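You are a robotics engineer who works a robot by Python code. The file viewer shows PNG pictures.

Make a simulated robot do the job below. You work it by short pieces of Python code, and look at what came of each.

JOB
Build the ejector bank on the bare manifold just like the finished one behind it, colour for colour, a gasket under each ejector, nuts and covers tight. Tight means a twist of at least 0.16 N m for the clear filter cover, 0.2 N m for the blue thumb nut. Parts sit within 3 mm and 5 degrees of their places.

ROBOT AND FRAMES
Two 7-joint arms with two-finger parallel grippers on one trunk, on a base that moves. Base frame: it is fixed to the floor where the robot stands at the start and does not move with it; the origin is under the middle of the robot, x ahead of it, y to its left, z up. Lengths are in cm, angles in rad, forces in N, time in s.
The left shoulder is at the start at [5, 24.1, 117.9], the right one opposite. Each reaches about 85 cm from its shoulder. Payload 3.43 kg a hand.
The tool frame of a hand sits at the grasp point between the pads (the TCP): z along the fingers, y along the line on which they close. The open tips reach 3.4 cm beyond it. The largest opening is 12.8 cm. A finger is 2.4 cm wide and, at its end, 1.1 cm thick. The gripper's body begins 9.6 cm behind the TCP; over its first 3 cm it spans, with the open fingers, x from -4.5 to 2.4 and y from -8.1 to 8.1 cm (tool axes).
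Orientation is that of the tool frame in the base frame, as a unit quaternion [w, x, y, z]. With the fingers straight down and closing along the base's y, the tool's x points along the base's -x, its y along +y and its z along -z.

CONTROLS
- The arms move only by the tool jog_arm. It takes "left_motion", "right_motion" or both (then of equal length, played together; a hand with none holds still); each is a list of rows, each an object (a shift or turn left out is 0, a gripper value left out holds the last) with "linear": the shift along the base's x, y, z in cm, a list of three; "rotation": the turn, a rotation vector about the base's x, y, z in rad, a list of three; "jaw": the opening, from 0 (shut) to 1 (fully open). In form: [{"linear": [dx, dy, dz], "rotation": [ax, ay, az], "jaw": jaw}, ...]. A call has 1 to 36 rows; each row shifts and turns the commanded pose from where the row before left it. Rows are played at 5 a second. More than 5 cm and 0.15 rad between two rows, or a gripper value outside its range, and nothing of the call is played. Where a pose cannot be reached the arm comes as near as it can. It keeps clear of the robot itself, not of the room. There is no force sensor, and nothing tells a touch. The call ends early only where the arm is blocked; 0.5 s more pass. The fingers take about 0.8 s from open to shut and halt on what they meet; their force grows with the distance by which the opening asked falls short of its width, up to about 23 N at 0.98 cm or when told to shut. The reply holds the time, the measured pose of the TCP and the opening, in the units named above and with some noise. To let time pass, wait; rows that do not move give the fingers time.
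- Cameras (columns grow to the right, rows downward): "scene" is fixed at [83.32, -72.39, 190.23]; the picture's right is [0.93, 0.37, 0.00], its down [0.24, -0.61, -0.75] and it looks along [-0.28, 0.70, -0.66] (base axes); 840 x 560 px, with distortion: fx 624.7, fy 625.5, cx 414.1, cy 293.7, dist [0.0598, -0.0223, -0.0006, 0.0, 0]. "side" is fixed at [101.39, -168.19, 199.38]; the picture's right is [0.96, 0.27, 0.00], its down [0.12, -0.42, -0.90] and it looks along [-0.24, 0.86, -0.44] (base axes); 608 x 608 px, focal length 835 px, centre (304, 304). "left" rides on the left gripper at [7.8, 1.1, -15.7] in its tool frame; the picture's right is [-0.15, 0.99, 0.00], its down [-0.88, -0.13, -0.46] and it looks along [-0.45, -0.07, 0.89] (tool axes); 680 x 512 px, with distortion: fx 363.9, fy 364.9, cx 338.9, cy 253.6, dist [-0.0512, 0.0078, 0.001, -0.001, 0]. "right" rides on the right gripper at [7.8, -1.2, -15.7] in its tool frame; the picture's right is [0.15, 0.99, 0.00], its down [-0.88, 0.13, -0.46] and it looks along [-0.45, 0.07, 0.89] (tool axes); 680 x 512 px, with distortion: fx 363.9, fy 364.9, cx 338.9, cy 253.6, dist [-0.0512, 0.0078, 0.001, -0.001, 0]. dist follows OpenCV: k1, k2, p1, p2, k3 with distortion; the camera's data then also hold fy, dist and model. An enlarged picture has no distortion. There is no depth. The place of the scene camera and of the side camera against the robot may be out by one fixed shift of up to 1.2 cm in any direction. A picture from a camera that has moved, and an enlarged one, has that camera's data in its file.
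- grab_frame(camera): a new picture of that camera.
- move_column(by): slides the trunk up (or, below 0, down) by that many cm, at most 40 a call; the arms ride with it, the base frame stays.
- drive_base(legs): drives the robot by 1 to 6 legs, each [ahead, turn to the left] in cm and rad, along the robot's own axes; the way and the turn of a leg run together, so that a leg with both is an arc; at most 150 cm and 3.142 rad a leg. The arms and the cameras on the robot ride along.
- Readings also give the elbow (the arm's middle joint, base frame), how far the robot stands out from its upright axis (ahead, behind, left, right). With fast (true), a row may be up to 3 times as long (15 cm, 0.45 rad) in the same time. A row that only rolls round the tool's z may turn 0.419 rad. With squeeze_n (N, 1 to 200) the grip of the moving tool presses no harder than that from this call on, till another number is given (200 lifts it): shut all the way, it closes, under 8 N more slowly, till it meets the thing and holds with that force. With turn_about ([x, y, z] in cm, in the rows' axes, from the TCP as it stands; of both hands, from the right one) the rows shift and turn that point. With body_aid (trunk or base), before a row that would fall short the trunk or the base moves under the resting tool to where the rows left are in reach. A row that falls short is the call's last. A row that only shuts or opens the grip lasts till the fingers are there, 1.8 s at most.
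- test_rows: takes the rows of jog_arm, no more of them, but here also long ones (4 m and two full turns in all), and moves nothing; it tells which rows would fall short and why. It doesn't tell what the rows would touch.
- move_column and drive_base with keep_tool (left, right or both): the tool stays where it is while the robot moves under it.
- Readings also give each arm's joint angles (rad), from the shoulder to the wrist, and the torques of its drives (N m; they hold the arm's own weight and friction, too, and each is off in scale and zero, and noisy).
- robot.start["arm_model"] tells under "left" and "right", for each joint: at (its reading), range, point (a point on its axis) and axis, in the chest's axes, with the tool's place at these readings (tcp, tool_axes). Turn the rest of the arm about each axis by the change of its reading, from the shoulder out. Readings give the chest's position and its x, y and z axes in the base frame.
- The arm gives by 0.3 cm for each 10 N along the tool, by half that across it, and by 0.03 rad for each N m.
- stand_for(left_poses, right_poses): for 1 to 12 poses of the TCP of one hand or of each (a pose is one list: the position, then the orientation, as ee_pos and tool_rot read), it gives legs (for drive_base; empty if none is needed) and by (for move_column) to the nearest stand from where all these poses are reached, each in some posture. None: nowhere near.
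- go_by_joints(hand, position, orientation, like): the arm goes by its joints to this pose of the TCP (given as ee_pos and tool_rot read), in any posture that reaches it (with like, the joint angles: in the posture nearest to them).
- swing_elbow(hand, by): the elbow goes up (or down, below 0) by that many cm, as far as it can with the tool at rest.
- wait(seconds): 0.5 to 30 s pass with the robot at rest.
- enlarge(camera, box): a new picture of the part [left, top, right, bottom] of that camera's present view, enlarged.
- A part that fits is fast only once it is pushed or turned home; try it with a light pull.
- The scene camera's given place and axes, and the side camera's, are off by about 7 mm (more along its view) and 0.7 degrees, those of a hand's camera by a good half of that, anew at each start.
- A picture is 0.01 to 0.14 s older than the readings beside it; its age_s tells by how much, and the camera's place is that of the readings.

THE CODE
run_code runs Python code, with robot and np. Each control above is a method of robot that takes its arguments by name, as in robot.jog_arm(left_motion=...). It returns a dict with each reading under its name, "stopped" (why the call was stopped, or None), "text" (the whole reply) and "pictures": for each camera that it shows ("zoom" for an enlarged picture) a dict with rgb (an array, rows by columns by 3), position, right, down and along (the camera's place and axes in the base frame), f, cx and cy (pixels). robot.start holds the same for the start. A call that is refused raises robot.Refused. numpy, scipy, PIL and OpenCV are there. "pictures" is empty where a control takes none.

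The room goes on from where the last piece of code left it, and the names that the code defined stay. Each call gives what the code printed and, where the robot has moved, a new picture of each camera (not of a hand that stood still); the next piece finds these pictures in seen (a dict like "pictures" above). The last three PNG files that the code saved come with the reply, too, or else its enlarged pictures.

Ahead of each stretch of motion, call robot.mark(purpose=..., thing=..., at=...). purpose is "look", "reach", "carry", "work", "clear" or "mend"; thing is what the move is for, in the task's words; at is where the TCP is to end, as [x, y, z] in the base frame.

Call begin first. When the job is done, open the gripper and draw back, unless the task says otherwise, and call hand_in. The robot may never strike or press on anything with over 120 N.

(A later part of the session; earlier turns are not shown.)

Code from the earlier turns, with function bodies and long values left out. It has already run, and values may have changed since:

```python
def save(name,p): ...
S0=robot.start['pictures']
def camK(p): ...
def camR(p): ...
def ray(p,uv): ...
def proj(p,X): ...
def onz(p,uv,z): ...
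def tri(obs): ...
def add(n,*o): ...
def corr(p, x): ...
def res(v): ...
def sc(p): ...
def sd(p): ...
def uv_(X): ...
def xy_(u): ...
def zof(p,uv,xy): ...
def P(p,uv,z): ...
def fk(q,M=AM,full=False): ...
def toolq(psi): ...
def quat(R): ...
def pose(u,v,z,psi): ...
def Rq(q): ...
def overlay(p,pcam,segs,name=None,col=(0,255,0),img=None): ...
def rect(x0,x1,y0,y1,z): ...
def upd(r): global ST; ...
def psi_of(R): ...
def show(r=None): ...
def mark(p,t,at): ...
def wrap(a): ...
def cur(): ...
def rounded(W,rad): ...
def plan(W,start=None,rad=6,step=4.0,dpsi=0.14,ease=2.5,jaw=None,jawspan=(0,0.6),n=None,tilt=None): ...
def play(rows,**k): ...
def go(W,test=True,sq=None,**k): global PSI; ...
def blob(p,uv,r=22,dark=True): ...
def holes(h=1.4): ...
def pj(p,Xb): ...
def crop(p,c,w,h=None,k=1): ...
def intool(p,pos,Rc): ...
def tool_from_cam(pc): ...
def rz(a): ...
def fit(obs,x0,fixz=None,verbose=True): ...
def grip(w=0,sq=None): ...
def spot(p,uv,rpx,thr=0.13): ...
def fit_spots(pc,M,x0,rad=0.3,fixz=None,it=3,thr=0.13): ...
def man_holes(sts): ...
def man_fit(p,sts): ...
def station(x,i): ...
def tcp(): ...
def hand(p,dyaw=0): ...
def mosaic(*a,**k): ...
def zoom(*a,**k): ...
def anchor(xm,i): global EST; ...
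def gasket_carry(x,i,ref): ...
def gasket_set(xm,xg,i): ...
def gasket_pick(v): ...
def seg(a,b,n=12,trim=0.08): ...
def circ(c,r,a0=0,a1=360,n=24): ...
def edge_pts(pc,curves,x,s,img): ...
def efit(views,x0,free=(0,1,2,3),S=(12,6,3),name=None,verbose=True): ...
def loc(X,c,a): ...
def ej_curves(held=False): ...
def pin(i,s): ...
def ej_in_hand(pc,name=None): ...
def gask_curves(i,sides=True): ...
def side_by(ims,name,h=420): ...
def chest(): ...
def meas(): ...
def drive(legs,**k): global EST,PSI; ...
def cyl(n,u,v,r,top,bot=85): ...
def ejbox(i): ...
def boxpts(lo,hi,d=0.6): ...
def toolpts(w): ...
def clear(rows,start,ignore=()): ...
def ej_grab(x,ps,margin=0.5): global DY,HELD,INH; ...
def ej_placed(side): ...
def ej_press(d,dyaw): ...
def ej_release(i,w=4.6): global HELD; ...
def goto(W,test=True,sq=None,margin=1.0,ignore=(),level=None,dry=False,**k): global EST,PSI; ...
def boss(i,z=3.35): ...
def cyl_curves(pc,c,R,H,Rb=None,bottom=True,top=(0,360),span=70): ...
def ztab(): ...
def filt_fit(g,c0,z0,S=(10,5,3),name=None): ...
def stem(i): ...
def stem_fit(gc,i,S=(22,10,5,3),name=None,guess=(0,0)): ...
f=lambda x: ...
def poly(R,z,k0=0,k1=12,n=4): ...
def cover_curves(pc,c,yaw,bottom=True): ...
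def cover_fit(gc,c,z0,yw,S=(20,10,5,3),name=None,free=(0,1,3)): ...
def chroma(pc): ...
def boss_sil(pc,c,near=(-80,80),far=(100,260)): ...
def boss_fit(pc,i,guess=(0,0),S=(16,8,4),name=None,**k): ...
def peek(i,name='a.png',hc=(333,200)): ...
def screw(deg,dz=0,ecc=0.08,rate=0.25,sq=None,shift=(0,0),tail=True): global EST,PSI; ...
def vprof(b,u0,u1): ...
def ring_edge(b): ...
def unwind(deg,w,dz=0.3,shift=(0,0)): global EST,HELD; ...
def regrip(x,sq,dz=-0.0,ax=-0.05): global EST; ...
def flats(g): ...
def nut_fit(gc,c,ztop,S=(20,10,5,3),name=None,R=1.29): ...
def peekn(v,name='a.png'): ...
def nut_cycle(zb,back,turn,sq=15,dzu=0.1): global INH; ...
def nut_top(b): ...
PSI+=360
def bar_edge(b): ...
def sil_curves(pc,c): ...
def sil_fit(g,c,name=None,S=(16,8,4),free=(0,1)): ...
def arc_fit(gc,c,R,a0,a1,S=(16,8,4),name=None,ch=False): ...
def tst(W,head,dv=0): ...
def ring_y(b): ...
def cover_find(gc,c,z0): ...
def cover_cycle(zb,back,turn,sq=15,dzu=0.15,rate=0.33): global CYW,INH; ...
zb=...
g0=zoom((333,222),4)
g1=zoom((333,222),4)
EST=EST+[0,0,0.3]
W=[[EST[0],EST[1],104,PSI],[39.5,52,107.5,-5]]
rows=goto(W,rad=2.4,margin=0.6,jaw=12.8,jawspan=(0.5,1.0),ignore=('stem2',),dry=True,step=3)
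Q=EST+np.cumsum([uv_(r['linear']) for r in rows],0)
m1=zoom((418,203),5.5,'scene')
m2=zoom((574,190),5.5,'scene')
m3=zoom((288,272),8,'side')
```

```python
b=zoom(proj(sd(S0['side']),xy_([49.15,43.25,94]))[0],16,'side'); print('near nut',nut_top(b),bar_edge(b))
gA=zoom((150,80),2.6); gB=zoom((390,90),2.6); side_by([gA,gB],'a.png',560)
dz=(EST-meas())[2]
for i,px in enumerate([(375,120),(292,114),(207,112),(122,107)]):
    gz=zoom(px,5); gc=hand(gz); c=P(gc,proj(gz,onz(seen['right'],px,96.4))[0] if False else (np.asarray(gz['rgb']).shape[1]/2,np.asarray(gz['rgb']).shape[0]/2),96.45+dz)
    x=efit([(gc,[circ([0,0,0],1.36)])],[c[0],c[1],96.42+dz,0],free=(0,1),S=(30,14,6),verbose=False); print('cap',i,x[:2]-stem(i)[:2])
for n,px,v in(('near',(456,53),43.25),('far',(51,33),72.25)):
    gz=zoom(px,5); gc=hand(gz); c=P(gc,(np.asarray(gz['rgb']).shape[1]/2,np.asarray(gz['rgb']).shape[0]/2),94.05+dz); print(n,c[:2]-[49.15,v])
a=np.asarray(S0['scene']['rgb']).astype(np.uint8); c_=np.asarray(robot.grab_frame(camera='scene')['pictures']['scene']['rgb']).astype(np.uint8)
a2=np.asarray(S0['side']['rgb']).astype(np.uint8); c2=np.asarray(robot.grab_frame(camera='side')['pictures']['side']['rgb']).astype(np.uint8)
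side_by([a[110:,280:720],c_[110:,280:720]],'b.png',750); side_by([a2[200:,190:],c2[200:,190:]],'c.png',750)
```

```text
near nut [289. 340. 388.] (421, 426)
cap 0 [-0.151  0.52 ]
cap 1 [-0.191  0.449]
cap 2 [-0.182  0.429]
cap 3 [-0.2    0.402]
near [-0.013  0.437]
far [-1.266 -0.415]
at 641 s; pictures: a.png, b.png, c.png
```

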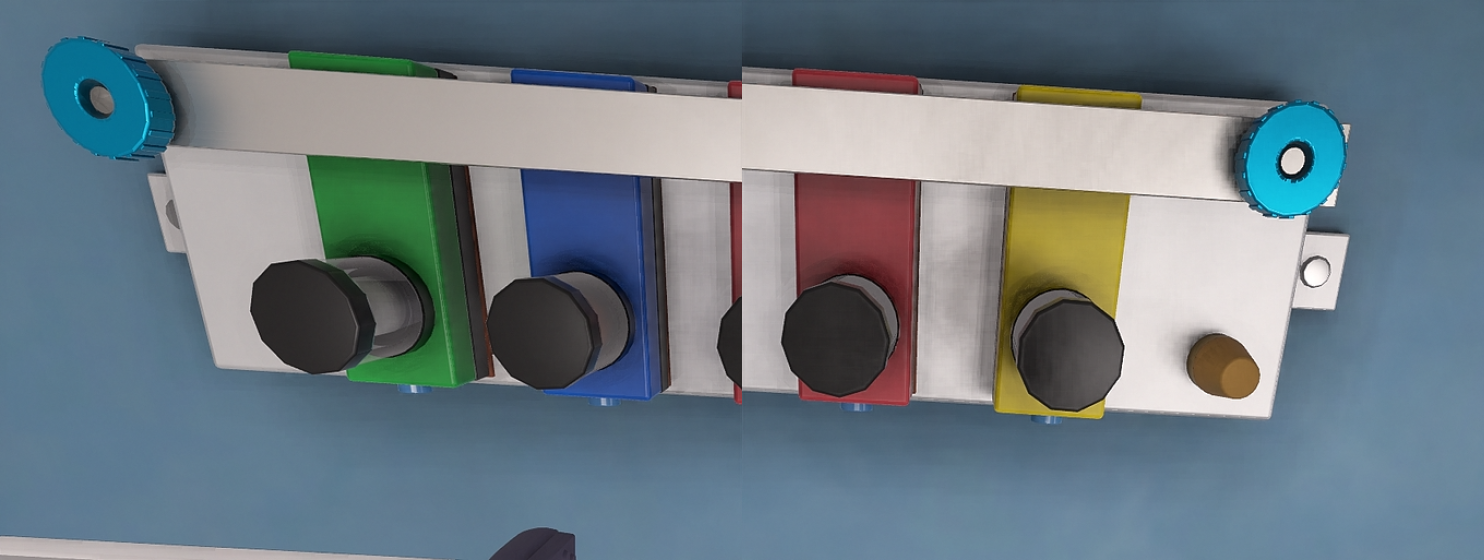

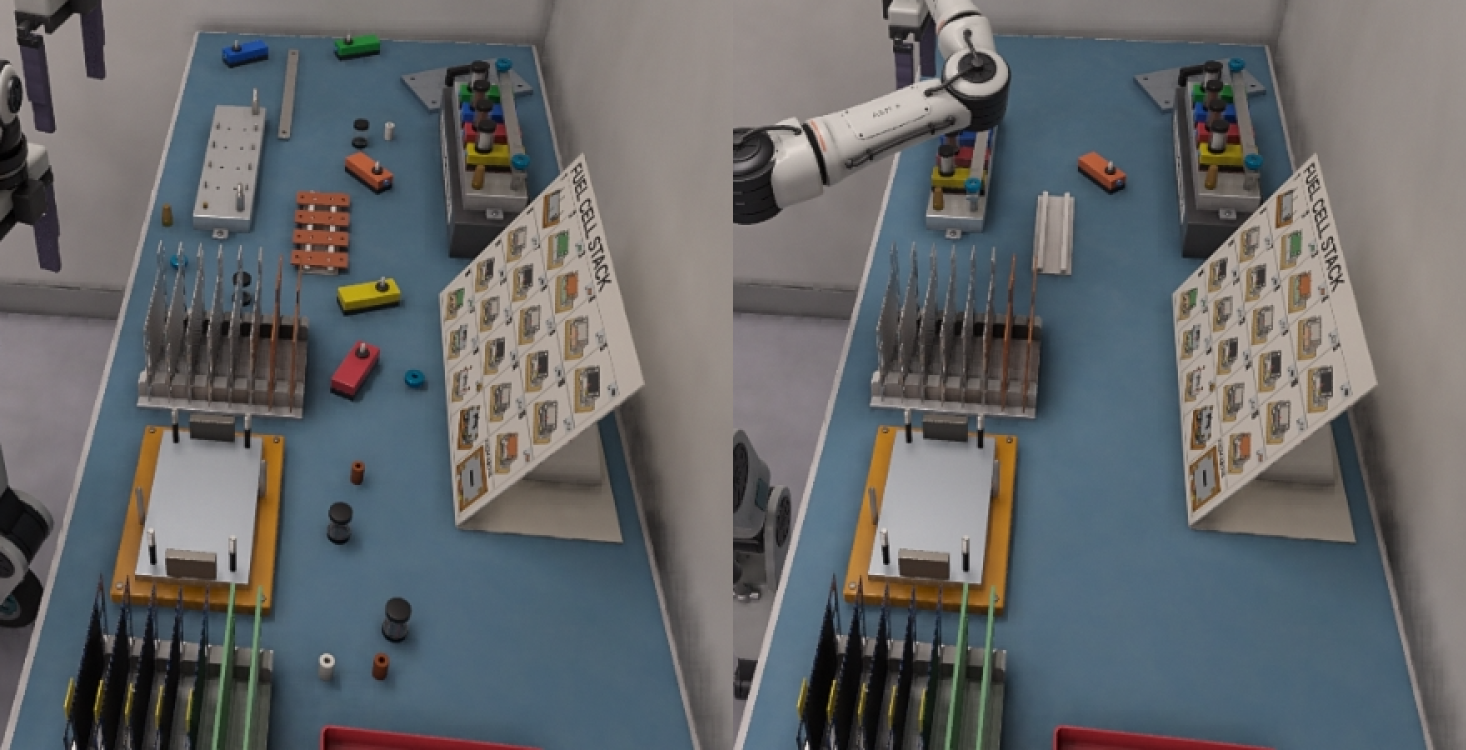

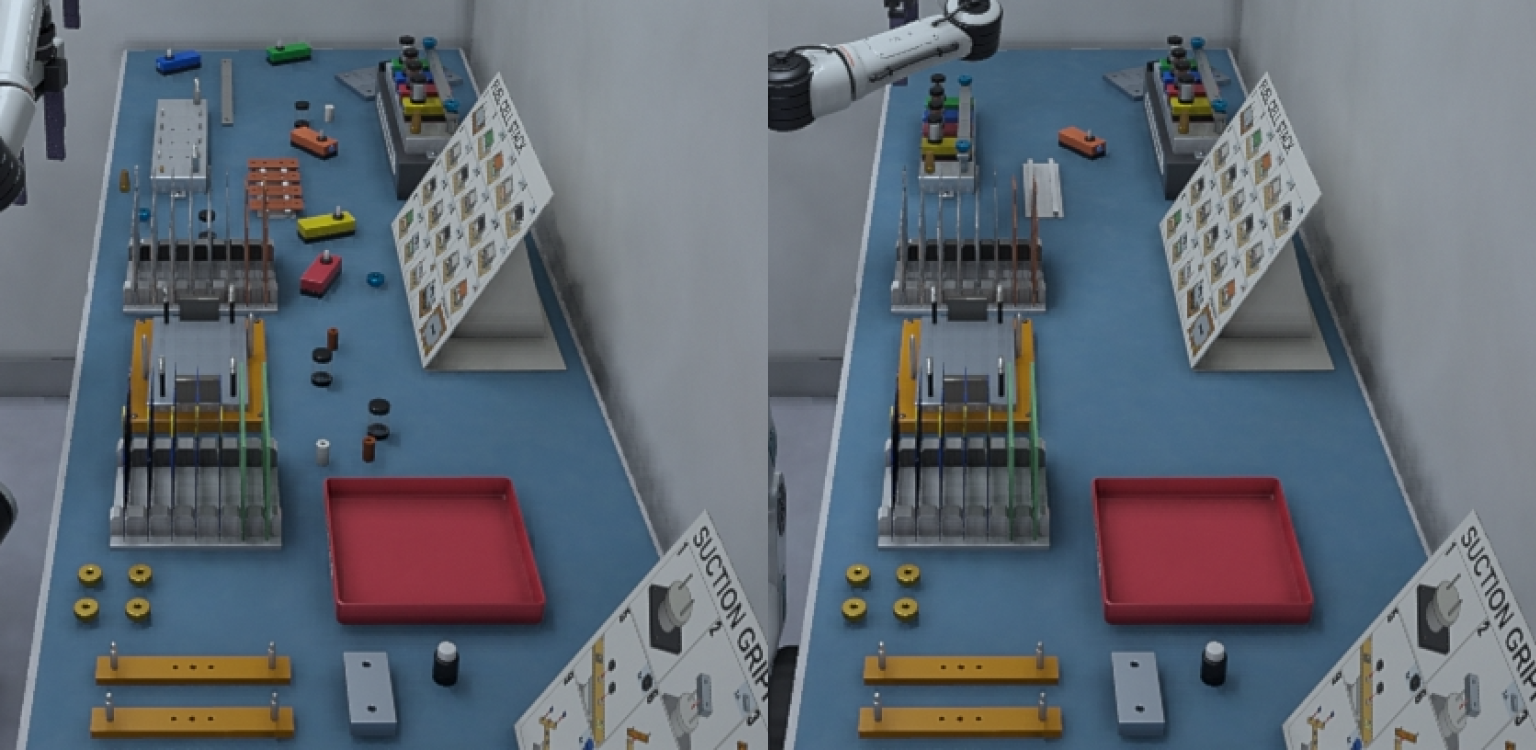

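Request:
hand_in()

```text
Handed in.
```

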